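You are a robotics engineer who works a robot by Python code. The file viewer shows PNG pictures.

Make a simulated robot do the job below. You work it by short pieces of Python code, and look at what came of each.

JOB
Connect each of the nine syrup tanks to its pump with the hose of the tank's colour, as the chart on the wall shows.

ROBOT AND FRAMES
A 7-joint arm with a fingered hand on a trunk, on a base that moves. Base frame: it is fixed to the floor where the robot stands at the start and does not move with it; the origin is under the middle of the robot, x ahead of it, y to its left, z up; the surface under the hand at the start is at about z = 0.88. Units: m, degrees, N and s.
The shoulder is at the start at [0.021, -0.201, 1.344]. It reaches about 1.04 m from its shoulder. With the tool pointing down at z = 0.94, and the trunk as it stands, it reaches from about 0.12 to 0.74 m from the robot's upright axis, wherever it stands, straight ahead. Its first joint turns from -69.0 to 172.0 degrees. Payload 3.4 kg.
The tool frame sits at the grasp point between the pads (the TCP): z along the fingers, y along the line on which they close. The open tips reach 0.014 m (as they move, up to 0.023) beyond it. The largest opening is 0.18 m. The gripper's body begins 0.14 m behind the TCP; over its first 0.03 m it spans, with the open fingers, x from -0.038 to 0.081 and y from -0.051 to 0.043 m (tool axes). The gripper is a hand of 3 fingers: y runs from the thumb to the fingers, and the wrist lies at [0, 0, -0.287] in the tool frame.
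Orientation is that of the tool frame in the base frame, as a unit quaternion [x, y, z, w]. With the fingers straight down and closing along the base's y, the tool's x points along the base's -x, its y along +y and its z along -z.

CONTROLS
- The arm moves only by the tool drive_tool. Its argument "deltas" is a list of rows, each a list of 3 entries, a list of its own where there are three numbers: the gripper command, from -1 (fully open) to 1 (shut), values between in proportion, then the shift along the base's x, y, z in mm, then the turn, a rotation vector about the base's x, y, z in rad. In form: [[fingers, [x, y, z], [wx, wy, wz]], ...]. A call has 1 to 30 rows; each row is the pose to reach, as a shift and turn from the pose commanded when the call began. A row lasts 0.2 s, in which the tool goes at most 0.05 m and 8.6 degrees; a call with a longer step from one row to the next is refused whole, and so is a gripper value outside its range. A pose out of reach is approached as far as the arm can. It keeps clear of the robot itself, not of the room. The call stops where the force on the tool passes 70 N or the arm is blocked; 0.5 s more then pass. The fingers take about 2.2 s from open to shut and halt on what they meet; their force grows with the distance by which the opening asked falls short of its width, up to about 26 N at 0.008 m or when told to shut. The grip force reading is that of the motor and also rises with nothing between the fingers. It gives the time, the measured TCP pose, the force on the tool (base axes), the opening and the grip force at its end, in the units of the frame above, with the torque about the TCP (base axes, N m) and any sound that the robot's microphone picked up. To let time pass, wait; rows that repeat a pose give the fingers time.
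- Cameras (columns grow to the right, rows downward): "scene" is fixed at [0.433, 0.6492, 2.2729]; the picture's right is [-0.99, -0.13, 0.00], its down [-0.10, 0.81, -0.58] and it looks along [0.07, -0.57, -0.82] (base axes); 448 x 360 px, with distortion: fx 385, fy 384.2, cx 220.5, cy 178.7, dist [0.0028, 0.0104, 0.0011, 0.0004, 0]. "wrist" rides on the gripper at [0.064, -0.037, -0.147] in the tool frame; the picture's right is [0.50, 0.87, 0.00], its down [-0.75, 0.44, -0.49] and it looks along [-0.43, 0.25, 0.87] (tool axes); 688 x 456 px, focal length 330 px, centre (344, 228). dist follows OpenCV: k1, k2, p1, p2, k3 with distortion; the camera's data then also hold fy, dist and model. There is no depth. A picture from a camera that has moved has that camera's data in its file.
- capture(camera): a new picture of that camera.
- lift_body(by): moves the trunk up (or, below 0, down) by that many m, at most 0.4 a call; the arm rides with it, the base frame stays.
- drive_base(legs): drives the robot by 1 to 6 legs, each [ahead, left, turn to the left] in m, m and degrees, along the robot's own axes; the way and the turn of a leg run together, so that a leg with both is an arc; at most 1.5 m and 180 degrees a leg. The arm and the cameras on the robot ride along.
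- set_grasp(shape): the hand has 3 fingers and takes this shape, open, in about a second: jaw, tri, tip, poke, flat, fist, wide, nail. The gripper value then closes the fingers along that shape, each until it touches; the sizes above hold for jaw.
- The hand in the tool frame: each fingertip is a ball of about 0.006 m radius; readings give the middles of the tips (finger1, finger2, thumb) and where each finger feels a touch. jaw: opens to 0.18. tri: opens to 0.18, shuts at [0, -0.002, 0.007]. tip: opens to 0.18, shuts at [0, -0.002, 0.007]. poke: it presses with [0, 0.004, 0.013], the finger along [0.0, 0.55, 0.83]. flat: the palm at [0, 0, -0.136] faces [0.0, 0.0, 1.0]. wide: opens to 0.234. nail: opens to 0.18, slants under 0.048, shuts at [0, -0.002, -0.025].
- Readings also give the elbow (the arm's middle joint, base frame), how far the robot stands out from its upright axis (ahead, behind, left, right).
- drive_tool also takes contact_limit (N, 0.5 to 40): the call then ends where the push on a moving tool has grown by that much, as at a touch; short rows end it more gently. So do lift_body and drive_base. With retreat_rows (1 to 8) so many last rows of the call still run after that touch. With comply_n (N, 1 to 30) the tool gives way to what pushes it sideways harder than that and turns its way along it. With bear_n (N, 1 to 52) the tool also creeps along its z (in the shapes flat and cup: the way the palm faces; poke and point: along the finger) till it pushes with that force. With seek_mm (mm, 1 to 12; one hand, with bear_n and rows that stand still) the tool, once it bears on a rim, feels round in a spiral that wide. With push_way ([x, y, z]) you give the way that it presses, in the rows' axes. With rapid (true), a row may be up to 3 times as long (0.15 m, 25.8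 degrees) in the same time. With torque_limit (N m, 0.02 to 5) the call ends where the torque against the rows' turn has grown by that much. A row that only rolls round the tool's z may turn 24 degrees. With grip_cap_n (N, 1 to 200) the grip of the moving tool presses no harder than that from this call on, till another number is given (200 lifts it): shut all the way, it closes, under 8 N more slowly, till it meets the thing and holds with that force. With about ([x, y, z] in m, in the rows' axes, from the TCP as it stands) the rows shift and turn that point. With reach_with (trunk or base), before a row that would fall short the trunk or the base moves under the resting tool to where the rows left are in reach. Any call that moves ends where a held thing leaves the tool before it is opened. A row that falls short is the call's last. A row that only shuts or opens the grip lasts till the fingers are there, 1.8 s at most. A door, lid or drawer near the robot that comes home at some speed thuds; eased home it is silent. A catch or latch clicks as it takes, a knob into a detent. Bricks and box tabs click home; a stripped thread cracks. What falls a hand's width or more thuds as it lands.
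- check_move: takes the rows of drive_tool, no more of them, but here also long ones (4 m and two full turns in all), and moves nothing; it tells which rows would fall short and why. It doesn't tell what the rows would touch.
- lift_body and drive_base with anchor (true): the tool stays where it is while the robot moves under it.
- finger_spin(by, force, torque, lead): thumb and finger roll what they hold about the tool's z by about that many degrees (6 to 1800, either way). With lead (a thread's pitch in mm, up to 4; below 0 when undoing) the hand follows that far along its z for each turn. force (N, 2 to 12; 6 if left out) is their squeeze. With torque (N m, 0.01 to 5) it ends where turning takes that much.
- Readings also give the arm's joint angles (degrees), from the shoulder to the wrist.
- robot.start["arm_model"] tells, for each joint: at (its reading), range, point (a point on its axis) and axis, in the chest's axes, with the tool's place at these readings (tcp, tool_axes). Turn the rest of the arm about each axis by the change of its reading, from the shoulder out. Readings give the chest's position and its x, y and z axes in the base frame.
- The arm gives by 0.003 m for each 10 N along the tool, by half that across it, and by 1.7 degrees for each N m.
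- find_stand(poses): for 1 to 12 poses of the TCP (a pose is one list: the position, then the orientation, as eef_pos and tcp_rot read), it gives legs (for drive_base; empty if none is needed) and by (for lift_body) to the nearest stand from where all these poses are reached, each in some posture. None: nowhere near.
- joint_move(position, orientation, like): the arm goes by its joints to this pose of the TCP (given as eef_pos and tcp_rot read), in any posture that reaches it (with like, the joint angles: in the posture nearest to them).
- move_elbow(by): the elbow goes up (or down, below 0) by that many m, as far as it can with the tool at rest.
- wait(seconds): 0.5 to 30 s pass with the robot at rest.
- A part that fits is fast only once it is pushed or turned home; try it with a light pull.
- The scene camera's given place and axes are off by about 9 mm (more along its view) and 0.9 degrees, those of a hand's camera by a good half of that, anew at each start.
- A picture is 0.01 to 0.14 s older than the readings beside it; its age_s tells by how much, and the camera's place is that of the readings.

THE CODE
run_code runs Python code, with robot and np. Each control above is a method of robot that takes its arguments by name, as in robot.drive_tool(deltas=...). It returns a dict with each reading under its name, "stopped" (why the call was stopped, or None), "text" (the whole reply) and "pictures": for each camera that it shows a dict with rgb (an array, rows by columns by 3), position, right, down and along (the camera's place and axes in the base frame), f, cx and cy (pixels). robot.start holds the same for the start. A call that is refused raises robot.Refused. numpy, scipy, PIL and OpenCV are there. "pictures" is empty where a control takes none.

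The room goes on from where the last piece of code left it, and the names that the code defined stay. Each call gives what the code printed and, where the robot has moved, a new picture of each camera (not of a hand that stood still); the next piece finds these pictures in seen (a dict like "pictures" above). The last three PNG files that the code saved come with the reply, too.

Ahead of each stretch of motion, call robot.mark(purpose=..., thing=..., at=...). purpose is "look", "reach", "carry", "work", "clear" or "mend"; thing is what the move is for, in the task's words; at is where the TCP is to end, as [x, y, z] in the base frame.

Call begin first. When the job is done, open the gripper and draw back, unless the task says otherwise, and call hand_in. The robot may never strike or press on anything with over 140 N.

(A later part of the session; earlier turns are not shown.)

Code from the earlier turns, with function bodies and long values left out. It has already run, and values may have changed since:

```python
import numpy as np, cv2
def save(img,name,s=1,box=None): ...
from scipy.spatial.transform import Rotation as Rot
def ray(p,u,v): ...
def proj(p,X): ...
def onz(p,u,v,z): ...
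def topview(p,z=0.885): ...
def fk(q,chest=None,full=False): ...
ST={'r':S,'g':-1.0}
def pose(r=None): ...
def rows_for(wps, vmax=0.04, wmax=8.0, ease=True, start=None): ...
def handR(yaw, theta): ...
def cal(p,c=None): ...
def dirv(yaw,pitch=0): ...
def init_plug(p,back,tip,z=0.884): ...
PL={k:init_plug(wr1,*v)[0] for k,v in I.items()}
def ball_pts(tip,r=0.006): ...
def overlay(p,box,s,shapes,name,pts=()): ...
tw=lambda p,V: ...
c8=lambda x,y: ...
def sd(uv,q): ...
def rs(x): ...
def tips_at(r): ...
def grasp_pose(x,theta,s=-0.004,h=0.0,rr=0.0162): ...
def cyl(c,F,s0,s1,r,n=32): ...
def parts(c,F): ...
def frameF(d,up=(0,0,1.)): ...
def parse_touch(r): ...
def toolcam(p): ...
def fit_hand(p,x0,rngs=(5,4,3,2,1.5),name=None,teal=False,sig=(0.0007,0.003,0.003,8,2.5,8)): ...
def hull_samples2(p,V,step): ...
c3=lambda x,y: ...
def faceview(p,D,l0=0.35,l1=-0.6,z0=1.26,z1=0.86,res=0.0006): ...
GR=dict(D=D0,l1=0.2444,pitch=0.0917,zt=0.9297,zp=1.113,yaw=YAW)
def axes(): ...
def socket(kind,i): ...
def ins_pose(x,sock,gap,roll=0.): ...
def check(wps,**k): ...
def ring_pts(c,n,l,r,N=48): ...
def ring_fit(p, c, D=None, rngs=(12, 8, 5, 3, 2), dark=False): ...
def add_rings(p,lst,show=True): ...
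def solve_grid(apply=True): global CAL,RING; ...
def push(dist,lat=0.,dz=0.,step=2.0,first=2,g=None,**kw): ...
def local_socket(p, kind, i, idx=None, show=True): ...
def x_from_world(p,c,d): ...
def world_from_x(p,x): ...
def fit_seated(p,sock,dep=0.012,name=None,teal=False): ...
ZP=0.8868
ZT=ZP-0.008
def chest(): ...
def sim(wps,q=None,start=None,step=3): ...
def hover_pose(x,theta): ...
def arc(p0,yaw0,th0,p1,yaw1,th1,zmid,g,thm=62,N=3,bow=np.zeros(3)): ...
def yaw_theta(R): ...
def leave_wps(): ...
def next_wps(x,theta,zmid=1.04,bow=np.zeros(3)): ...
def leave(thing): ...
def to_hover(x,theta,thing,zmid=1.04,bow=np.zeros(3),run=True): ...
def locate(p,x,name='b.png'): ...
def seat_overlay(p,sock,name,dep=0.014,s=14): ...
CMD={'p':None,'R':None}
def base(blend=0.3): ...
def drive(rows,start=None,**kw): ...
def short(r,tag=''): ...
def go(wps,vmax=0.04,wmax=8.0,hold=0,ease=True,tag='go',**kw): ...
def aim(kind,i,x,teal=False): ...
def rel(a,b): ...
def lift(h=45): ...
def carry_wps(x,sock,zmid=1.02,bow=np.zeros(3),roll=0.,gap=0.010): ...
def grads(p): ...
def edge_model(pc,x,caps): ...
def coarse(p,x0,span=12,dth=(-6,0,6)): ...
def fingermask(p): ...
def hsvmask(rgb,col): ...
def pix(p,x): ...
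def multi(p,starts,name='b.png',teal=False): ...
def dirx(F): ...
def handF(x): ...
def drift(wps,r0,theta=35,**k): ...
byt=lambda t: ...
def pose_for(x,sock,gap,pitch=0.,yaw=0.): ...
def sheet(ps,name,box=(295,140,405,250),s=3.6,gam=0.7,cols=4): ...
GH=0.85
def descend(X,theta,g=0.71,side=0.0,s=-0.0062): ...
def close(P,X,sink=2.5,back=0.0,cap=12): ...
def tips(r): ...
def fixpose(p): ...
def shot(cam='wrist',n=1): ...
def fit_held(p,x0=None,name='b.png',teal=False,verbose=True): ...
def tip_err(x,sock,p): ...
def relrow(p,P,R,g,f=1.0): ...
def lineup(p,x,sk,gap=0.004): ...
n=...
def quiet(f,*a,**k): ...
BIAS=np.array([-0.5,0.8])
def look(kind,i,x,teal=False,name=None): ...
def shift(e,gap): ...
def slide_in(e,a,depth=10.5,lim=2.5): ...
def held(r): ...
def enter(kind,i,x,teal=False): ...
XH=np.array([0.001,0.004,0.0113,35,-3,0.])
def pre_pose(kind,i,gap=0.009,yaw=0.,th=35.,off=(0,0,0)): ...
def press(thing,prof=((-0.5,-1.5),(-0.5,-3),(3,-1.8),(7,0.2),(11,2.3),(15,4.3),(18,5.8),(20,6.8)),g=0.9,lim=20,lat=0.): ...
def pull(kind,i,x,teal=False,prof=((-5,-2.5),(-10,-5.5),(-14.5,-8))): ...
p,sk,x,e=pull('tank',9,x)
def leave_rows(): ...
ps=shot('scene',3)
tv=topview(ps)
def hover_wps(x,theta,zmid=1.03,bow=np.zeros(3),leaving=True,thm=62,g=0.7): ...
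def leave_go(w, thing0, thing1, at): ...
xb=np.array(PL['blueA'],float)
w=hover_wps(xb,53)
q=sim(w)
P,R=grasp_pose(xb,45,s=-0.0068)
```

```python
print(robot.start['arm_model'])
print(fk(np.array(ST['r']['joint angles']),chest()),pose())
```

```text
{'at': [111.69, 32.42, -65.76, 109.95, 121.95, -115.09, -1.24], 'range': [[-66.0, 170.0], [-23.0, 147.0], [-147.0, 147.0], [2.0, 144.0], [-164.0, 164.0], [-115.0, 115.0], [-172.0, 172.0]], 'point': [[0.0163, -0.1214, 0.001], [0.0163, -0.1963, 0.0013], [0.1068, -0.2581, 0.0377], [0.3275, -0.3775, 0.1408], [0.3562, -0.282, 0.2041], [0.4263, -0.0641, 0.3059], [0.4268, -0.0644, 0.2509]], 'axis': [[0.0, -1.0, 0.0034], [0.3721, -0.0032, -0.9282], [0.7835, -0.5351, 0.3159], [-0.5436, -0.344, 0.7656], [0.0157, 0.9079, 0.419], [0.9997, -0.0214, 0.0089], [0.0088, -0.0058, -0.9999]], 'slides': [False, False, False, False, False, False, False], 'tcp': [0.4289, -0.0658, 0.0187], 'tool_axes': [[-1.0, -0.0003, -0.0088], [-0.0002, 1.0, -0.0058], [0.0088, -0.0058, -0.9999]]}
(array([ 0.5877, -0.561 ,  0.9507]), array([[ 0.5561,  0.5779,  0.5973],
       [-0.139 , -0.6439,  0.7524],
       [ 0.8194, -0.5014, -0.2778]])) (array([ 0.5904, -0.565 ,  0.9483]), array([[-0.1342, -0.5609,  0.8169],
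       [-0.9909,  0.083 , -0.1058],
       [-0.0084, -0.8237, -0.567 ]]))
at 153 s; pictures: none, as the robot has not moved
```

```python
AM=robot.start['arm_model']
_PT=np.array(AM['point']);_AX=np.array(AM['axis']);_AX/=np.linalg.norm(_AX,axis=1)[:,None];_Q0=np.array(AM['at']);_T0=np.array(AM['tcp']);_R0=Rot.from_matrix(np.array(AM['tool_axes']).T).as_matrix()
def fk(q,chest=None,full=False):
    R=np.eye(3);t=np.zeros(3);pts=[];axs=[]
    for i in range(7):
        pts.append(R@_PT[i]+t);axs.append(R@_AX[i])
        Ri=Rot.from_rotvec(_AX[i]*np.radians(q[i]-_Q0[i])).as_matrix()
        t=t+R@(_PT[i]-Ri@_PT[i]);R=R@Ri
    c,C=chest
    p=c+C@(R@_T0+t);Rt=C@R@_R0
    if full: return p,Rt,np.array([c+C@x for x in pts]),np.array([C@a for a in axs])
    return p,Rt
print(fk(np.array(ST['r']['joint angles']),chest()))
w=hover_wps(xb,53);q=sim(w)
P,R=grasp_pose(xb,45,s=-0.0068);sim([(P,R,0.7)],q=q,start=(w[-1][0],w[-1][1]))
check(w+[(P,R,0.7)])
```

```text
(array([ 0.5877, -0.561 ,  0.9507]), array([[-0.1337, -0.5581,  0.8189],
       [-0.991 ,  0.0778, -0.1089],
       [-0.0029, -0.8261, -0.5635]]))
25 rows; ik err 0.000; wrist-rack 0.110; elbow-wall 0.111; wrist-wall 0.236; elbow-rack 0.332; joint margin 0 end q [  75.   49.  -92.  105.  107. -102.   55.]
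2 rows; ik err 0.000; wrist-rack 0.091; elbow-wall 0.282; wrist-wall 0.524; elbow-rack 0.329; joint margin 11 end q [  71.   46.  -94.   95.  108. -104.   49.]
26 every row is in reach
fingertips at the last pose, as now bent (base frame): [[0.357, -0.247, 0.887], [0.356, -0.27, 0.887], [0.349, -0.258, 0.898]]
at 153 s; pictures: scene, wrist
```

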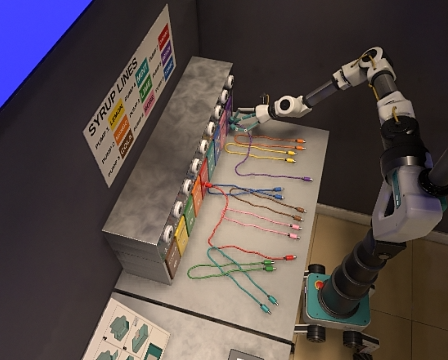

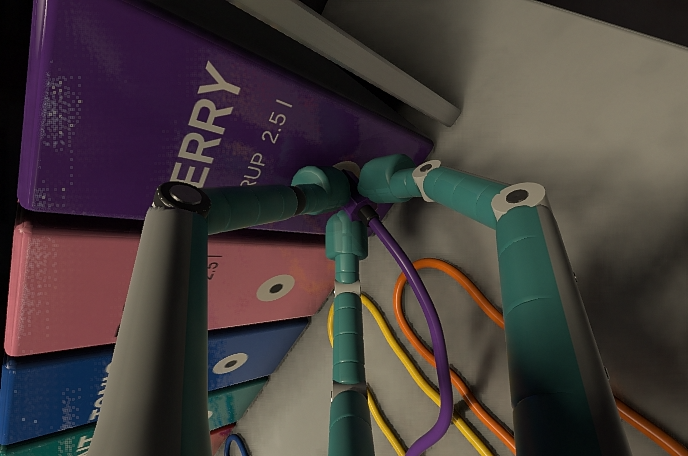

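```python
w=hover_wps(xb,53,thm=56);sim(w)
p1,p=leave_go(w,'berry hose plug','tonic hose plug',grasp_pose(xb,47)[0])
print(ST['r']['joint angles'],ST['r']['elbow'])
sk=quiet(local_socket,p1,'tank',9);seat_overlay(p1,sk,'c.png',dep=0.0125,s=7)
X=locate(p,xb)
def armview(name='a.png',s=5,half=55):
    ps=shot('scene',3);q=np.array(ST['r']['joint angles']);_,_,pts,axs=fk(q,chest(),True);u=proj(ps,pts[5])[0].round().astype(int)
    box=(max(u[0]-half,0),max(u[1]-half,0),u[0]+half,u[1]+half);overlay(ps,box,s,[],name,pts=[pts[5],pts[5]+n*0.05,pts[5]+n*(GR['D']-pts[5]@n)]);print('wrist',pts[5],'to face',GR['D']-pts[5]@n)
armview()
```

```text
25 rows; ik err 0.000; wrist-rack 0.109; elbow-wall 0.111; wrist-wall 0.236; elbow-rack 0.321; joint margin 0 end q [ 80.  49. -98. 105. 109. -99.  54.]
let go t 154.1 pos [0.5567, -0.5607, 0.9749] F [-0.2, 0.2, -0.1] w 0.0274 grip 0.1 [] 
go t 160.0 pos [0.3713, -0.2424, 0.9389] F [-0.8, -0.2, 0.0] w 0.0273 grip 0.1 [] 
[90.3, 46.8, -111.9, 106.1, 114.0, -91.0, 52.3] [0.3069, -0.4609, 1.3321]
plug [  0.3585  -0.2615 195.2433] moved [ 4.2 -3.2 12.5] rms 0.44 frac 0.76
wrist [ 0.5415 -0.2289  1.1705] to face 0.11558269347003292
at 160 s; pictures: scene, wrist, c.png, b.png, a.png
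```

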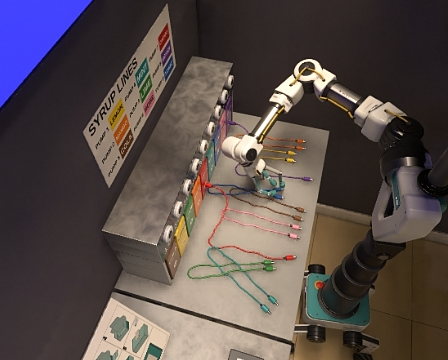

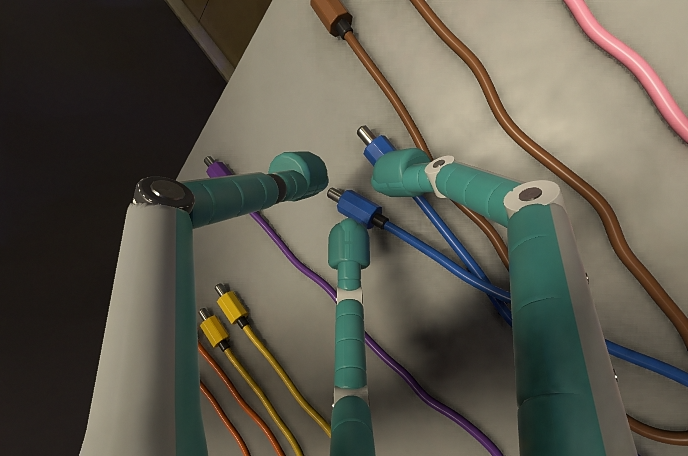

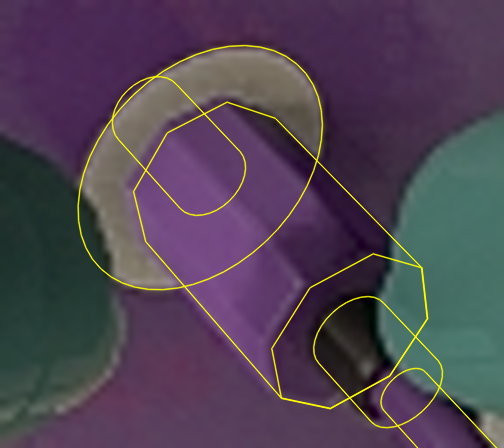

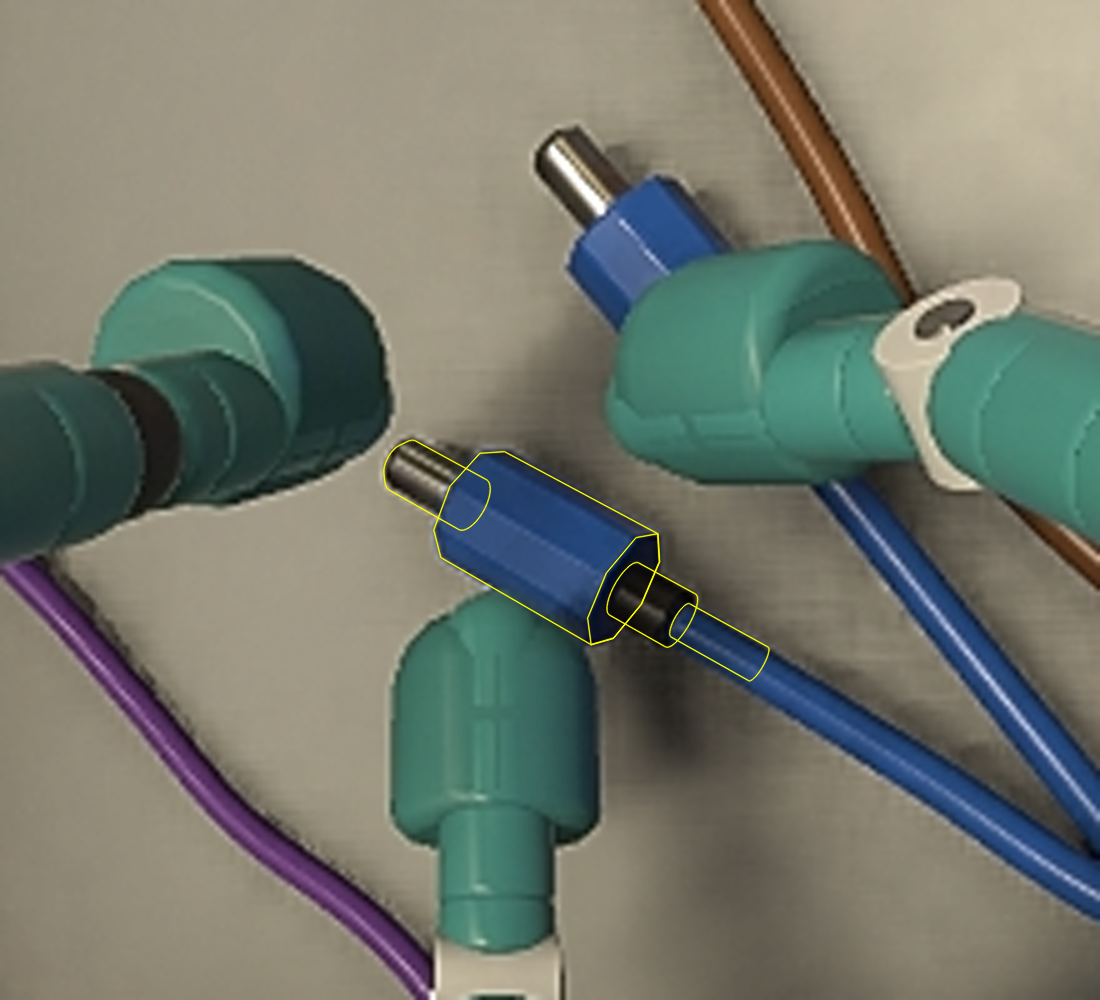

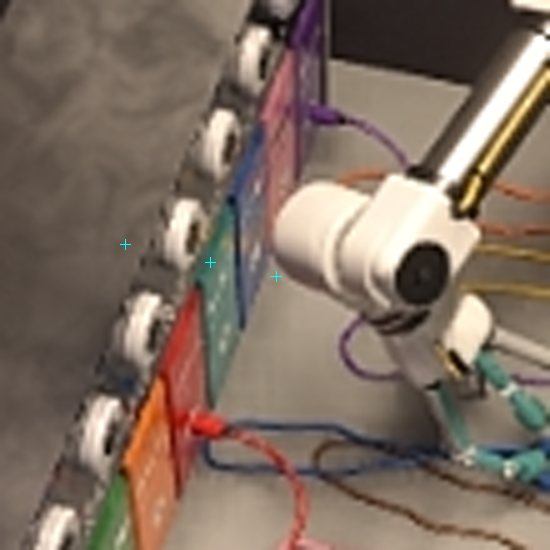

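```python
X=locate(p,X)
xB,L=init_plug(p,(410,183),(360,128),ZP);print(xB,L)
tip=onz(cal(p),360,128,ZP);fr=onz(cal(p),374,144,ZP);hs=onz(cal(p),430,211,0.884);d=(tip-hs);d[2]=0;d/=np.linalg.norm(d)
xB=np.r_[(tip-d*0.027)[:2],np.degrees(np.arctan2(d[1],d[0]))%360];print(xB,rel(X,xB))
overlay(p,(300,90,480,290),5,list(parts(np.r_[X[:2],ZP],frameF(dirv(X[2]))).values())+list(parts(np.r_[xB[:2],ZP],frameF(dirv(xB[2]))).values()),'b.png')
for uv in ((425,204),(440,225),(460,250)): print(rel(X,np.r_[onz(cal(p),*uv,0.883)[:2],0]))
```

```text
plug [  0.3585  -0.2615 195.2391] moved [-0. -0. -0.] rms 0.44 frac 0.76
[  0.355   -0.2228 173.8989] 0.05033253177042563
[  0.3521  -0.2238 171.2554] [ -3.7 -38.1   0. ]
[-39.2 -22.4   0. ]
[-53.2 -15.    0. ]
[-70.4  -7.    0. ]
at 160 s; pictures: b.png
```

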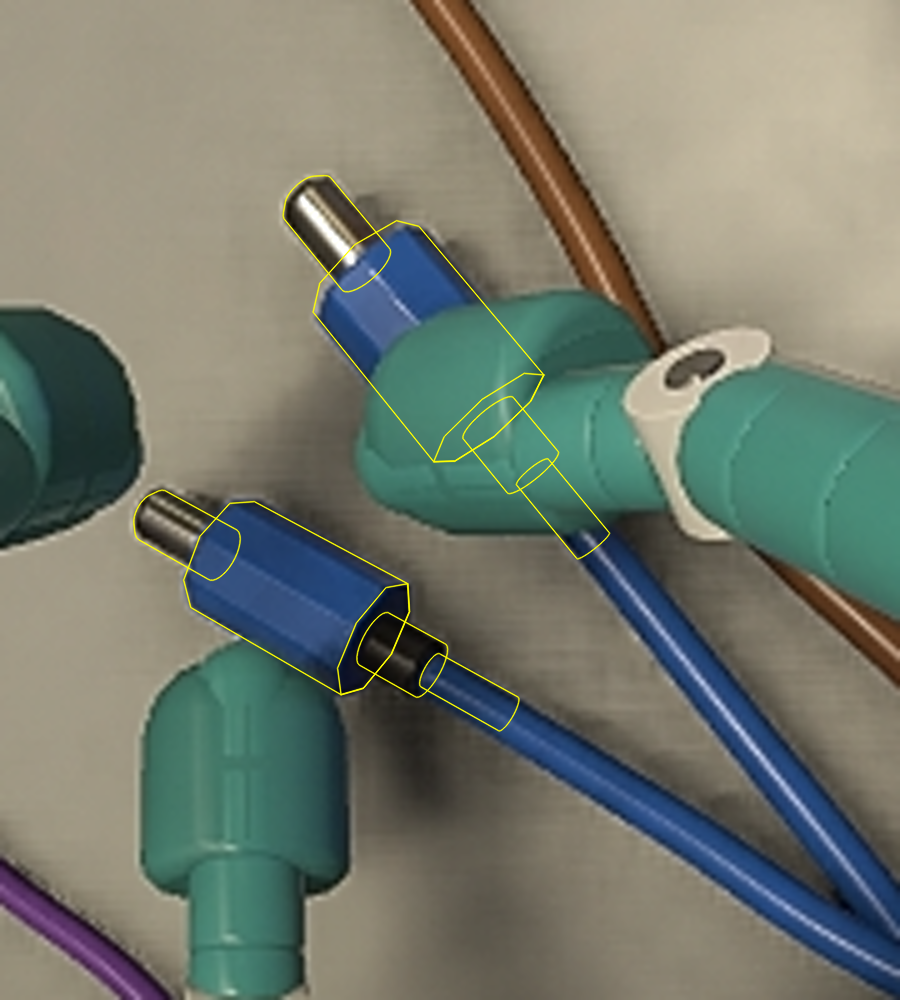

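```python
def at_plug(X,theta,s,left,h,dyaw=0.,rr=0.0192):
    # hand pose with the middle between the two side fingertips at (s,left,h) of the lying plug; h over the counter, mm
    F=frameF(dirv(X[2]));R=handR(X[2]+dyaw,theta);m=np.r_[X[:2],ZT]+F@np.array([s,left,h])/1000
    return m-R@np.array([0,rr/2,0.007]),R
w=[(*at_plug(X,48,-25,4.2,28,-3),0.7),(*at_plug(X,46,-21.5,4.5,12,-3),0.7),(*at_plug(X,46,-21,17.5,11.5,-3),0.7)]
sim(w)
robot.mark(purpose='reach',thing='tonic hose plug',at=grasp_pose(X,46)[0].tolist())
r=go(w,vmax=0.008,contact_limit=4)
p=shot(n=2);F=frameF(dirv(X[2]));X1=locate(p,np.r_[X[:2]+F[:2,1]*0.008,X[2]]);print(rel(X,X1))
```

```text
4 rows; ik err 0.000; wrist-rack 0.081; elbow-wall 0.316; wrist-wall 0.543; elbow-rack 0.294; joint margin 18 end q [  85.   40. -114.   93.  112.  -97.   38.]
go t 162.8 pos [0.38, -0.2722, 0.9003] F [-0.6, 0.8, 0.7] w 0.0273 grip 0.0 [] 
plug [  0.3605  -0.2711 197.3042] moved [-0.1 -1.9  2.1] rms 0.76 frac 0.66
[0.6 9.8 0. ]
at 163 s; pictures: scene, wrist, b.png
```

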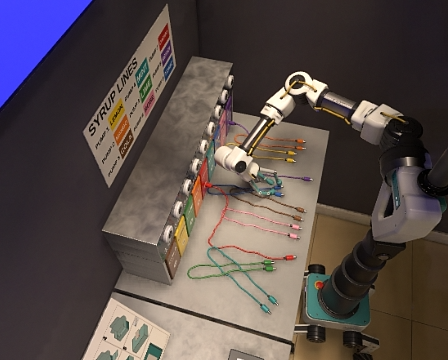

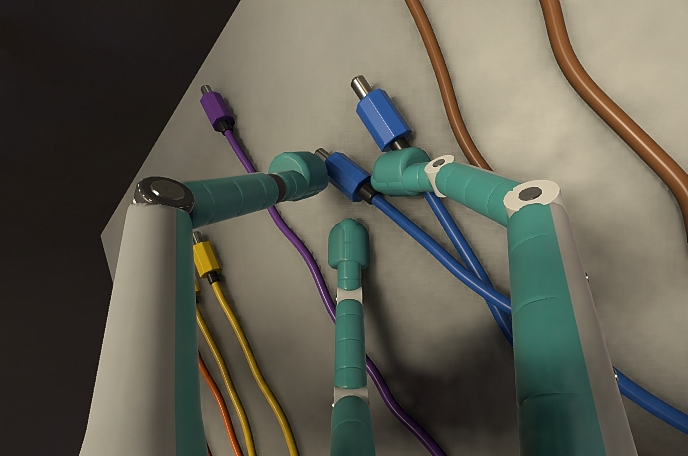

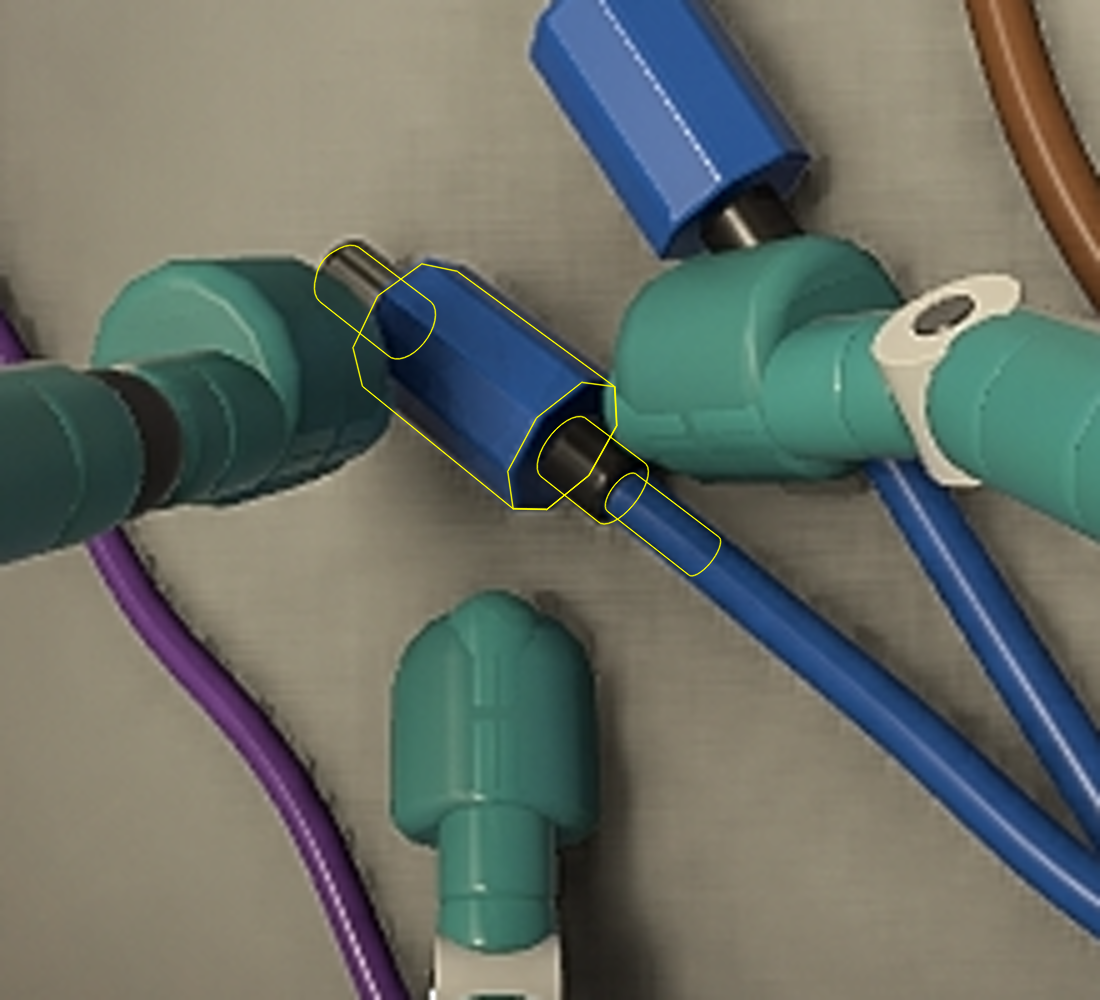

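```python
def carry_plan(p0,y0,P1,R1,zb=0.028,th0=45.,pw=1.8,lw=1.0,over=0.0,back=0.0,zpw=1.0,thm=0.):
    n,l=axes();y1,th1=yaw_theta(R1);y1=y1+360 if y1<90 else y1;up=np.array([0,0,1.])
    S0=p0+up*0.016+dirv(y0)*0.002;E=P1-n*0.022;w=[(S0,handR(y0+1.5,th0),GH)];d=E-S0
    for t in (0.2,0.4,0.6,0.8):
        sm=(t**lw)**2*(3-2*t**lw);b=np.sin(np.pi*t)
        q=S0+n*((d@n)*t**pw-back*b)+l*((d@l)*(0.35*t+0.65*sm)+over*np.sin(np.pi*t**2))+up*(d[2]*np.sin(np.pi/2*t**zpw)+zb*b)
        w.append((q,handR(y0+(y1-y0)*min(1,t*1.08),th0+(th1-1-th0)*min(1,t*1.3)+thm*b),GH))
    return w+[(E,R1,GH),(P1,R1,GH)]
def enter(kind,i,x,teal=False):
    ps=[];n,l=axes()
    for tr in range(3):
        for k in range(3):
            if not held(ST['r']): print('NOT HELD');return None,ps
            p,sk,x,e,a=look(kind,i,x,teal);ps.append(p);m=np.hypot(*(e[1:]-BIAS))
            if m>15 or e[0]>0.5 or e[0]<-30: print('odd fit');return None,ps
            if (m<2.2 and e[0]>-11) or (k+tr>0 and m<4.5) or k==2: break
            shift(e,3.5)
        r,dep=slide_in(e,a,depth=9.5,lim=3);print('   travel depth %.1f'%dep)
        if not held(r): print('NOT HELD');ps.append(shot());return None,ps
        p,sk,x,e,a=look(kind,i,x,teal);ps.append(p)
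        if e[0]>2.0: break
        print('missed: back off');r=drive([[GH,(-n*d).tolist(),[0,0,0]] for d in (3,6)]);short(r,'back')
    else: return None,ps
    if e[0]<6.5:
        off=l*np.clip(np.radians(a[0]+1)*31,-2.5,2.5)+np.array([0,0,np.clip(np.radians(a[1]-2)*31,-2.5,1.5)])*0.7;D=10.5-e[0];N=int(np.ceil(D/2.2))
        r=drive([[GH,(n*D*(j+1)/N+off*min(1,(j+1)/2)).tolist(),[0,0,0]] for j in range(N)],contact_limit=4);short(r,'slide2')
        p,sk,x,e,a=look(kind,i,x,teal);ps.append(p)
    return (sk,x,e,a),ps
PROF=((-0.5,-1.5),(-0.5,-3),(3,-1.8),(7,0.2),(11,2.3),(15,4.3),(18,5.8),(20,6.8))
def finish(kind,i,thing,res,ps,teal=False):
    sk,x,e,a=res
    if not(e[0]>6.0 and abs(a[0])<6 and abs(a[1]-1.5)<6 and held(ST['r'])): print('not ready to press');return False,x
    r=press(thing,PROF)
    if 'snap' not in r['text']:
        p,sk,x,e,a=look(kind,i,x,teal);ps.append(p);print('NO SNAP');return False,x
    p,sk,x,e=pull(kind,i,x,teal,prof=((-5,-2.5),(-10.5,-5.5),(-15.5,-8.5)));ps.append(p)
    return e[0]>11.5,x
def connect(P,X,w,kind,i,thing,teal=False,xh=None):
    r=close(P,X,sink=3.5)
    if not held(r): print('no hold');return False,None,[shot()]
    robot.mark(purpose='carry',thing=thing,at=(w[-1][0]+axes()[0]*0.021).tolist())
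    r=go(w);tips(r);print('   cmd-meas',((CMD['p']-pose()[0])*1000).round(1) if CMD['p'] is not None else None,r['joint angles'])
    res,ps=enter(kind,i,XH if xh is None else xh,teal);ok,x=False,None
    if res is not None: ok,x=finish(kind,i,thing,res,ps,teal)
    if not ps: ps=[shot()]
    sheet(ps[-8:],'a.png',cols=4,s=2.6,box=(285,125,405,245));print('OK' if ok else 'NOT DONE');return ok,x,ps
TIP0=np.array([0.002,-0.012,0.034]);XH=np.array([0.0007,0.003,0.012,34.5,-2,0.])
X=X1.copy();X[2]=196.5
P,R=grasp_pose(X,46,s=-0.0068);P1,R1=pre_pose('tank',7,off=(-1,-1.2,2.3))
wc=carry_plan(P,X[2],P1,R1,th0=46);print(np.array([a[0] for a in wc]));sim([(P,R,0.7)]+wc,step=2);check([(P,R,0.7)]+wc)
```

```text
[[ 0.3642 -0.27    0.9135]
 [ 0.3747 -0.2826  0.9414]
 [ 0.402  -0.305   0.9619]
 [ 0.4441 -0.3318  0.9701]
 [ 0.5004 -0.3581  0.9651]
 [ 0.5708 -0.3786  0.9505]
 [ 0.5926 -0.3815  0.9505]]
22 rows; ik err 0.000; wrist-rack 0.112; elbow-wall 0.159; wrist-wall 0.396; elbow-rack 0.275; joint margin 0 end q [  96.   72. -146.  116.  -16.  -48.  -58.]
22 every row is in reach
fingertips at the last pose, as now bent (base frame): [[0.591, -0.399, 0.94], [0.596, -0.365, 0.939], [0.61, -0.384, 0.964]]
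at 163 s; pictures: scene, wrist
```

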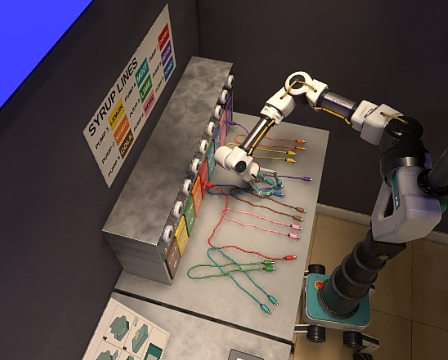

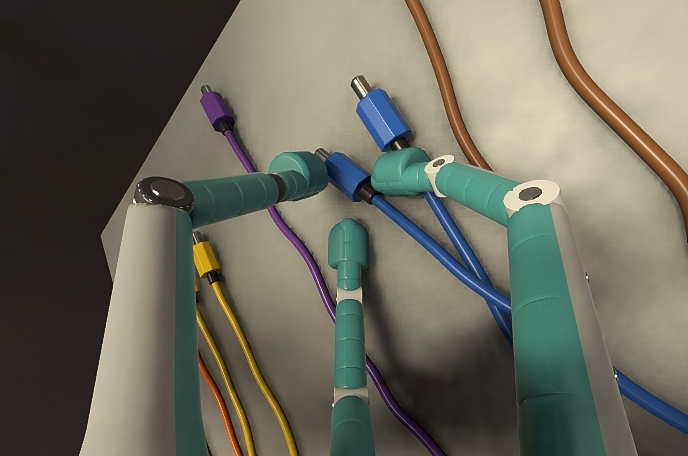

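```python
def touch(P,R,X,g=0.71,side=0.0):
    o=frameF(dirv(X[2]))[:,1]*side/1000
    r=go([(P+o+[0,0,-0.005],R,g)],vmax=0.002,ease=False,contact_limit=2.5,tag='touch')
    p,Rm=pose();h=[float(round((p+Rm@np.array(t))[2]-ZT,4)) for t in r['fingertips']];print('   off (mm, along/side/up)',((p-P)@frameF(dirv(X[2]))*1000).round(1),'tip heights',h)
    return max(h[:2])<0.0118
F=frameF(dirv(X[2]))
r=go([(P-F[:,0]*0.012+[0,0,0.006],R,0.7),(P+[0,0,0.006],R,0.71)],vmax=0.008,tag='over')
if touch(P,R,X):
    ok,x,ps=connect(P,X,wc,'tank',7,'tonic hose plug')
```

```text
over t 164.1 pos [0.3647, -0.2698, 0.9038] F [0.1, 0.1, -0.1] w 0.0269 grip 0.1 [] 
touch t 165.6 pos [0.3676, -0.2697, 0.8992] F [-0.3, -0.6, 1.6] w 0.0261 grip 0.2 ['touch: [[0.0323, 0.0199, -0.0055], -, -]'] STOP: stopped in row 5: the force on the tool changed by as much as was asked; the commanded pose now lies on the ro
   off (mm, along/side/up) [-1.4  0.7  1.7] tip heights [0.0099, 0.009, 0.0292]
close t 166.8 pos [0.3674, -0.2695, 0.8964] F [0.4, 0.1, 2.4] w 0.0212 grip 11.8 ['mean force: [0.0, -0.26, 2.04]', 'touch: [[0.0088, 0.0036, 0.005], [-0.0093, 0.0056, 0.006], [-0.0006, -0.0091, 0.0093]]'] 
   tips [[12.0, 4.0, 6.1], [-13.6, 4.5, 5.9], [0.8, -10.9, 3.5]] D 15.2
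go t 171.8 pos [0.5891, -0.3823, 0.9489] F [0.2, 0.1, -0.6] w 0.0173 grip 12.2 ['touch: [[0.0081, 0.0049, 0.0064], [-0.009, 0.0053, 0.0058], [0.0001, -0.0048, 0.0096]]'] 
   tips [[10.2, 5.0, 6.0], [-13.1, 5.4, 5.6], [-0.3, -9.6, 4.9]] D 14.8
   cmd-meas [3.5 0.8 1.6] [81.8, 75.1, -129.6, 117.9, -14.3, -48.5, -65.5]
look t 171.8 x [ 0.2  3.5 15.5] [43.5 -3.7 -3.8] err [-9.4 -0.   3. ] [-3.5  8.4] sock [ 0.4 -1.7  0.4] touch [[-7.1, -8.4, 5.3], [-8.9, 8.7, 5.4], [1.4, 0.2, 10.1]]
shift t 173.6 pos [0.5893, -0.3802, 0.9506] F [0.0, 0.1, 0.6] w 0.0141 grip 0.1 [] STOP: stopped in row 1: the held thing left the tool; the commanded pose is now the measured one
NOT HELD
NOT DONE
at 174 s; pictures: scene, wrist, a.png
```

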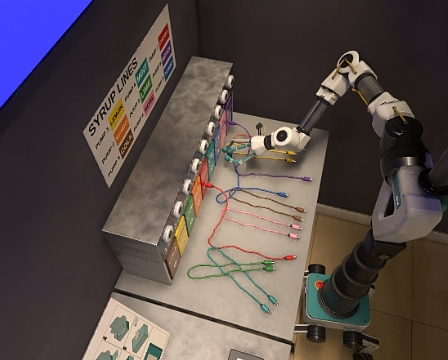

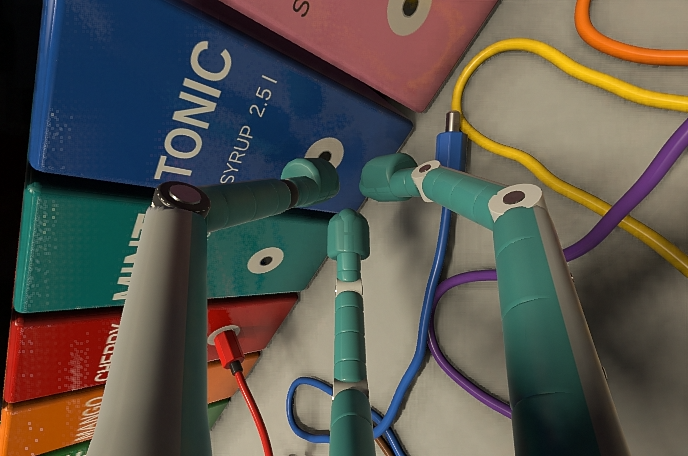

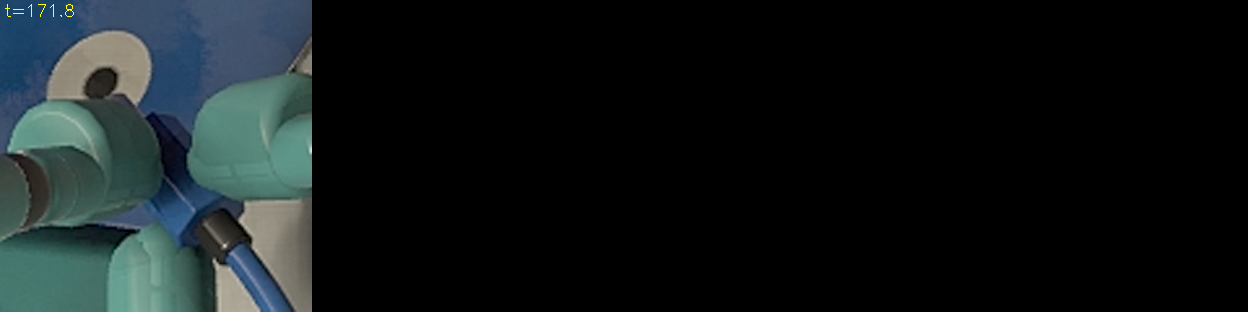

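```python
p=shot(n=3);x0,L=init_plug(p,(449,176),(453,113),ZP);print(x0,L)
tip=onz(cal(p),453.5,114,ZP);hs=onz(cal(p),446,215,0.885);d=(tip-hs);d[2]=0;d/=np.linalg.norm(d);x0=np.r_[(tip-d*0.027)[:2],np.degrees(np.arctan2(d[1],d[0]))%360];print(x0,'to face',GR['D']-np.r_[x0[:2],0]@n)
overlay(p,(400,80,520,220),6,list(parts(np.r_[x0[:2],ZP],frameF(dirv(x0[2]))).values()),'b.png')
for uv in ((458,100),(470,132),(490,148),(520,160),(440,285),(470,276)): print(uv,rel(x0,np.r_[onz(cal(p),*uv,0.882)[:2],0]))
# finger link geometry from the wrist picture: knuckle discs of thumb and finger1
pc=toolcam(p)
for nm,uv,az in (('thumb knuckle',(180,196),-90),('f1 knuckle',(514,197),30),('f1 distal',(426,168),30),('thumb distal',(291,192),-90)):
    o,v=ray(pc,*uv);nrm=np.array([-np.sin(np.radians(az)),np.cos(np.radians(az)),0])
    for off in (0.008,0.011):
        s=np.sign(o@nrm);t=(s*off-o@nrm)/(v@nrm);X_=o+t*v;print(nm,off,'r %.3f z %.3f'%(X_@[np.cos(np.radians(az)),np.sin(np.radians(az)),0],X_[2]))
```

```text
[  0.5935  -0.4308 302.081 ] 0.038392197991043035
[  0.5886  -0.4223 300.4982] to face 0.043265152731874035
(458, 100) [37.3  0.5  0. ]
(470, 132) [16.  -9.1  0. ]
(490, 148) [  5.  -21.7   0. ]
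(520, 160) [ -3.4 -38.2   0. ]
(440, 285) [-77.    1.5   0. ]
(470, 276) [-68.5 -16.7   0. ]
thumb knuckle 0.008 r 0.058 z -0.071
thumb knuckle 0.011 r 0.057 z -0.076
f1 knuckle 0.008 r 0.057 z -0.070
f1 knuckle 0.011 r 0.056 z -0.075
f1 distal 0.008 r 0.041 z -0.024
f1 distal 0.011 r 0.041 z -0.031
thumb distal 0.008 r 0.030 z -0.036
thumb distal 0.011 r 0.030 z -0.043
at 174 s; pictures: b.png
```

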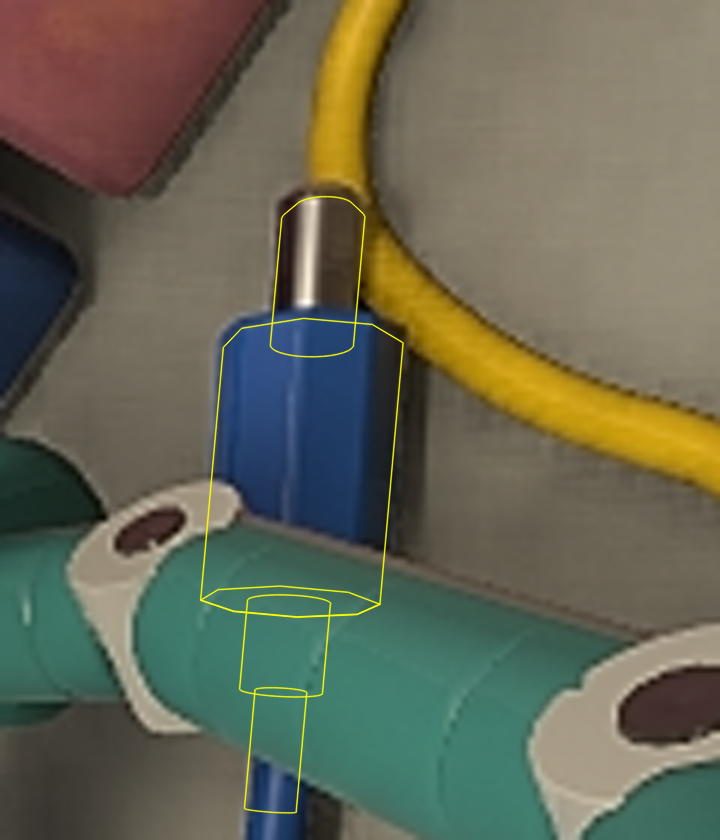

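```python
RHO=[0.]
def rax():
    n,l=axes();c,s=np.cos(np.radians(RHO[0])),np.sin(np.radians(RHO[0]));z=np.array([0,0,1.]);return n,l*c-z*s,z*c+l*s
def handRR(yaw,th,rho=0.,pitch=0.):
    return frameF(dirv(yaw,pitch))@Rot.from_euler('x',-rho,degrees=True).as_matrix()@handR(0,th)
def tip_err(x,sock,p):
    F=p['R']@handF(x);t=p['pos']+p['R']@x[:3]+F[:,0]*0.027;n,l,u=rax();d=t-sock
    return np.array([d@n,d@l,d@u])*1000,np.degrees([np.arcsin(F[:,0]@l),np.arcsin(F[:,0]@u)])
def pre_pose(kind,i,gap=0.008,yaw=0.,th=35.,off=(0,0,0),rho=0.):
    n,l=axes();R=handRR(360+GR['yaw']+yaw,th,rho);tip=XH[:3]+handF(np.r_[XH[:3],th,XH[4:]])[:,0]*0.027
    return socket(kind,i)-n*gap+n*off[0]/1000+l*off[1]/1000+[0,0,off[2]/1000]-R@tip,R
def shift(e,gap):
    n,l,u=rax();v=-n*(e[0]+gap)-l*(e[1]-BIAS[0])-u*(e[2]-BIAS[1]);N=int(max(2,np.ceil(np.linalg.norm(v)/6)))
    r=drive([[GH,(v*(i+1)/N).tolist(),[0,0,0]] for i in range(N)]);short(r,'shift');return r
def slide_in(e,a,depth=10.5,lim=2.5):
    n,l,u=rax();gap=-e[0];lat=-(l*(e[1]-BIAS[0])+u*(e[2]-BIAS[1]));Z=[0,0,0];rows=[]
    off=l*np.clip(np.radians(a[0]+1)*31,-2.5,2.5)+u*np.clip(np.radians(a[1]-1.5)*31,-2.5,1.0)
    g0=min(gap,2.0);k=int(np.ceil(max(np.linalg.norm(lat)/2.3,(gap-g0)/3.5)-0.3))
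    for j in range(k): rows.append([GH,(lat*min(1,(j+1)/max(k-0.7,1))+n*(gap-g0)*(j+1)/k).tolist(),Z])
    for dep in np.arange(-g0+2.8,depth+1.4,2.8): rows.append([GH,(lat+n*(gap+min(dep,depth))+off*np.clip((dep-2)/7,0,1)).tolist(),Z])
    p0,_=pose();r=drive(rows,contact_limit=lim);short(r,'slide');tips(r);return r,(np.array(r['eef_pos'])-p0)@n*1000-gap
def enter(kind,i,x,teal=False):
    ps=[];n,l,u=rax()
    for tr in range(3):
        for k in range(3):
            if not held(ST['r']): print('NOT HELD');return None,ps
            p,sk,x,e,a=look(kind,i,x,teal);ps.append(p);m=np.hypot(*(e[1:]-BIAS))
            if m>15 or e[0]>0.5 or e[0]<-30: print('odd fit');return None,ps
            if (m<4.2 and e[0]>-13) or (k+tr>0 and m<5) or k==2: break
            shift(e,3.5)
        r,dep=slide_in(e,a,depth=9.5,lim=3);print('   travel depth %.1f'%dep)
        if not held(r): print('NOT HELD');ps.append(shot());return None,ps
        p,sk,x,e,a=look(kind,i,x,teal);ps.append(p)
        if e[0]>2.0: break
        print('missed: back off');r=drive([[GH,(-n*d).tolist(),[0,0,0]] for d in (3,6)]);short(r,'back')
    else: return None,ps
    if e[0]<6.5:
        off=(l*np.clip(np.radians(a[0]+1)*31,-2.5,2.5)+u*np.clip(np.radians(a[1]-2)*31,-2.5,1.5))*0.7;D=10.5-e[0];N=int(np.ceil(D/2.2))
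        r=drive([[GH,(n*D*(j+1)/N+off*min(1,(j+1)/2)).tolist(),[0,0,0]] for j in range(N)],contact_limit=4);short(r,'slide2')
        p,sk,x,e,a=look(kind,i,x,teal);ps.append(p)
    return (sk,x,e,a),ps
def press(thing,prof=PROF,g=0.9,lim=20):
    n,l,u=rax();robot.mark(purpose='work',thing=thing,at=(pose()[0]+n*0.01).tolist())
    r=drive([[g,(n*f+u*h).tolist(),[0,0,0]] for f,h in prof],contact_limit=lim,grip_cap_n=200);short(r,'press');tips(r);return r
def pull(kind,i,x,teal=False,prof=((-5,-2.5),(-10.5,-5.5),(-15.5,-8.5))):
    n,l,u=rax();g=ST['g']
    r=drive([[g,(n*f+u*h).tolist(),[0,0,0]] for f,h in prof]);short(r,'pull')
    p,sk,x,e,a=look(kind,i,x,teal);print('   pull %.1f N, depth %.1f'%(np.array(r['ft_force'])@n,e[0]));return p,sk,x,e
CAP=[11.]
def connect(P,X,w,kind,i,thing,rho=0.,teal=False,xh=None,sink=4.5):
    RHO[0]=rho;r=close(P,X,sink=sink,cap=CAP[0]);t=np.array(r['fingertips'])*1000
    if not held(r) or (t[0,1]+t[1,1])/2-t[2,1]<15.6: print('poor hold, not lifted');return False,None,[shot()]
    return carry_on(w,kind,i,thing,teal,xh)
def carry_on(w,kind,i,thing,teal=False,xh=None):
    robot.mark(purpose='carry',thing=thing,at=(w[-1][0]+axes()[0]*0.021).tolist())
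    r=go(w);tips(r);print('   cmd-meas',((CMD['p']-pose()[0])*1000).round(1) if CMD['p'] is not None else None,r['joint angles'])
    res,ps=enter(kind,i,XH if xh is None else xh,teal);ok,x=False,None
    if res is not None: ok,x=finish(kind,i,thing,res,ps,teal)
    if not ps: ps=[shot()]
    sheet(ps[-8:],'a.png',cols=min(4,len(ps)),s=2.6,box=(285,125,405,245));print('OK' if ok else 'NOT DONE');return ok,x,ps
x0[2]=301.5
pp,RR=pose();H,RH=hover_pose(x0,45);print(pp,H,GR['D']-H@n)
w=[((pp+H)/2-n*0.006+[0,0,0.004],handR(327,41),0.72),(H,RH,0.7)];sim(w)
robot.mark(purpose='mend',thing='tonic hose plug',at=grasp_pose(x0,45)[0].tolist())
r=go(w);p=shot(n=2);X=locate(p,x0)
```

```text
[ 0.5893 -0.3802  0.9506] [ 0.5612 -0.4084  0.9374] 0.07234695350897746
8 rows; ik err 0.000; wrist-rack 0.201; elbow-wall 0.173; wrist-wall 0.453; elbow-rack 0.362; joint margin 19 end q [  81.   55. -118.  116.   32.  -92.  -45.]
go t 175.7 pos [0.5622, -0.4102, 0.9353] F [0.4, 0.6, 0.8] w 0.0246 grip 0.1 [] 
plug [  0.5899  -0.4245 302.9108] moved [ 1.3 -2.2  1.4] rms 0.93 frac 0.80
at 176 s; pictures: scene, wrist, b.png
```

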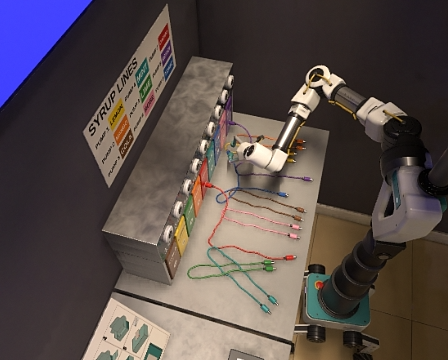

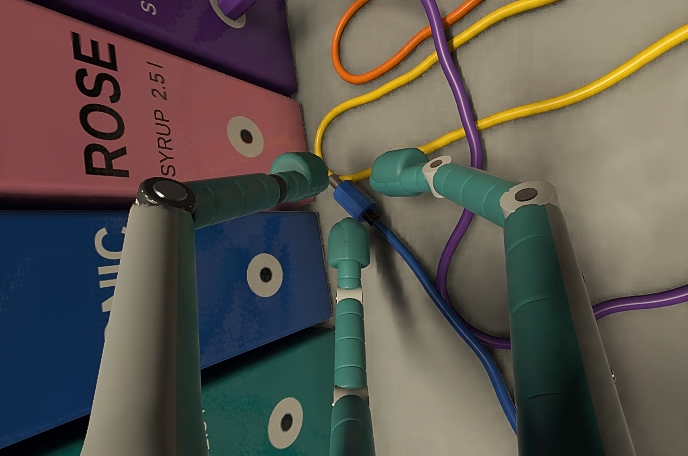

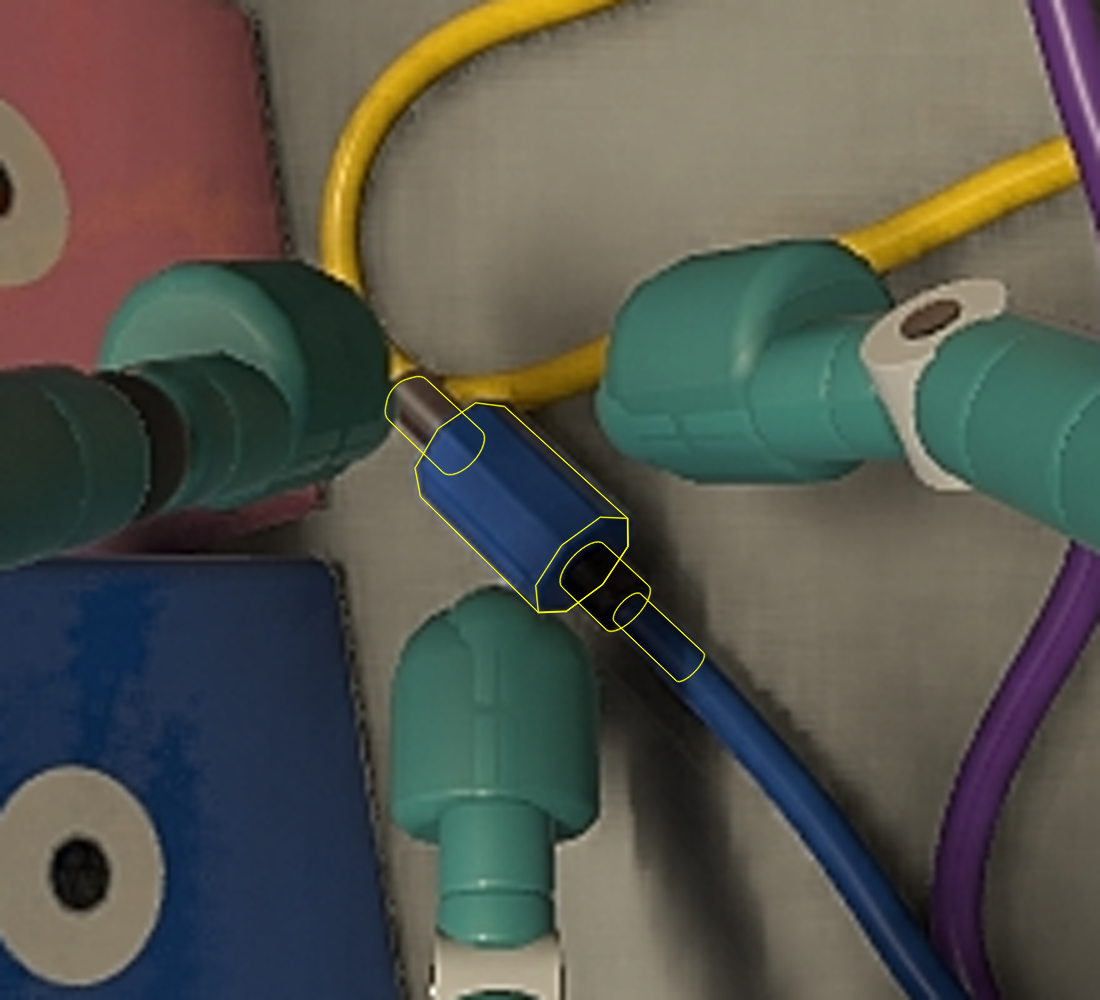

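```python
P,R=grasp_pose(X,45,s=-0.0068);P1,R1=pre_pose('tank',7,off=(0,-1.5,2.0),rho=20)
m=(P+P1)/2-n*0.016;m[2]=0.936
wc=[(P-n*0.004+[0,0,0.010],handR(X[2]+2,38),GH),(m,handRR(328,34,12,3),GH),(P1-n*0.009,R1,GH),(P1,R1,GH)]
sim([(P,R,0.7)]+wc,step=2)
P,R,ok=descend(X,45,s=-0.0068)
if ok: ok,x,ps=connect(P,X,wc,'tank',7,'tonic hose plug',rho=20)
```

```text
10 rows; ik err 0.000; wrist-rack 0.186; elbow-wall 0.184; wrist-wall 0.455; elbow-rack 0.359; joint margin 13 end q [  84.   66. -134.  118.   -8.  -68.  -79.]
over t 177.1 pos [0.5877, -0.4205, 0.903] F [-0.1, 0.5, 0.1] w 0.0246 grip 0.1 [] 
touch t 178.7 pos [0.5873, -0.419, 0.8992] F [0.4, -0.4, 2.5] w 0.0262 grip 0.0 ['touch: [[0.014, 0.013, 0.0137], [-0.0153, 0.0132, 0.0139], -]'] STOP: stopped in row 5: the force on the tool changed by as much as was asked; the commanded pose now lies on the ro
   off (mm, along/side/up) [-0.   0.8  1.7] tip heights [0.0096, 0.0087, 0.0286]
close t 179.8 pos [0.5855, -0.4188, 0.8956] F [-1.2, 1.0, 5.4] w 0.0208 grip 11.3 ['mean force: [-0.39, 1.32, 4.68]', 'touch: [[0.0082, 0.0042, 0.0059], [-0.008, 0.0043, 0.0067], [-0.0014, -0.0106, 0.0099]]'] 
   tips [[12.6, 4.6, 6.3], [-12.0, 5.7, 6.4], [0.1, -11.9, 5.3]] D 17.1
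go t 182.2 pos [0.5939, -0.3808, 0.9474] F [1.2, 1.5, -1.3] w 0.0182 grip 10.6 ['touch: [[0.0081, 0.0061, 0.0059], [-0.008, 0.0071, 0.0064], [0.0, -0.0053, 0.0072]]'] 
   tips [[12.6, 6.6, 6.8], [-11.5, 6.1, 5.9], [-0.1, -10.2, 5.6]] D 16.6
   cmd-meas [0.7 1.5 1.3] [76.0, 67.3, -124.2, 118.9, -8.0, -68.2, -84.2]
look t 182.2 x [1.1 4.5 9.3] [35.7 -4.6 -1.1] err [-9.5 -2.9  1.2] [-4.2  0.7] sock [-0.9 -2.1  0.4] touch [[-3.1, -7.3, 0.7], [-4.5, 8.8, -0.4], [3.9, 1.4, 9.2]]
slide t 185.0 pos [0.6046, -0.3796, 0.9462] F [-2.0, 0.4, 0.4] w 0.0185 grip 11.1 ['touch: [[0.0075, 0.0054, 0.0053], [-0.0092, 0.0051, 0.0051], [0.0001, -0.0044, 0.0069]]'] STOP: stopped in row 5: the force on the tool changed by as much as was asked; the commanded pose now lies on the ro
   tips [[11.7, 6.4, 5.8], [-13.1, 4.3, 6.3], [0.1, -8.0, 4.1]] D 13.3
   travel depth 1.0
look t 185.0 x [ 0.6  4.7 10.3] [ 32.   -6.9 -23.8] err [-0.2 -0.9 -2.5] [-6.5 -3. ] sock [-1.1 -1.9  0.2] touch [[-3.7, -7.4, 2.0], [-5.8, 9.2, 2.4], [1.9, 0.8, 9.5]]
missed: back off
back t 186.0 pos [0.5987, -0.3783, 0.9468] F [0.1, 0.7, -0.3] w 0.0184 grip 11.1 ['touch: [[0.0089, 0.0065, 0.0049], [-0.0086, 0.0059, 0.0063], [-0.0005, -0.0042, 0.0061]]'] 
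look t 186.0 x [1.1 4.7 9.7] [ 33.   -5.6 -17.6] err [-6.7  0.3 -1.4] [-5.3 -2. ] sock [-1.7 -2.3 -0.6] touch [[-4.3, -8.3, 1.1], [-4.5, 9.3, 0.8], [1.6, 1.7, 9.4]]
slide t 187.7 pos [0.6089, -0.3809, 0.9484] F [2.2, -0.3, -0.4] w 0.0184 grip 11.1 ['touch: [[0.0079, 0.0063, 0.0057], [-0.0073, 0.0066, 0.0061], [0.0003, -0.0027, 0.007]]'] STOP: stopped in row 6: the force on the tool changed by as much as was asked; the commanded pose now lies on the ro
   tips [[11.7, 6.4, 5.8], [-12.0, 6.3, 5.7], [-0.4, -6.9, 3.6]] D 13.2
   travel depth 3.7
look t 187.7 x [ 0.7  5.3 11. ] [34.8 -3.6  0.6] err [ 5.9 -0.1  0.4] [-3.2 -0.2] sock [-2.  -2.3 -0.5] touch [[-4.5, -7.5, 2.1], [-5.2, 7.7, 1.7], [1.3, 0.5, 8.8]]
slide2 t 188.9 pos [0.6106, -0.3811, 0.9466] F [-3.2, 1.7, 0.3] w 0.0183 grip 10.8 ['touch: [[0.0084, 0.0067, 0.0064], [-0.009, 0.0057, 0.0061], [-0.0006, -0.0029, 0.0068]]'] 
look t 188.9 x [ 0.7  5.6 10.1] [36.3 -4.1  2.6] err [ 6.  -0.3  0.6] [-3.7  1.1] sock [-0.9 -2.1 -1.1] touch [[-3.1, -8.0, 1.3], [-4.0, 9.4, 2.3], [2.2, 1.4, 8.8]]
not ready to press
NOT DONE
at 189 s; pictures: scene, wrist, a.png
```

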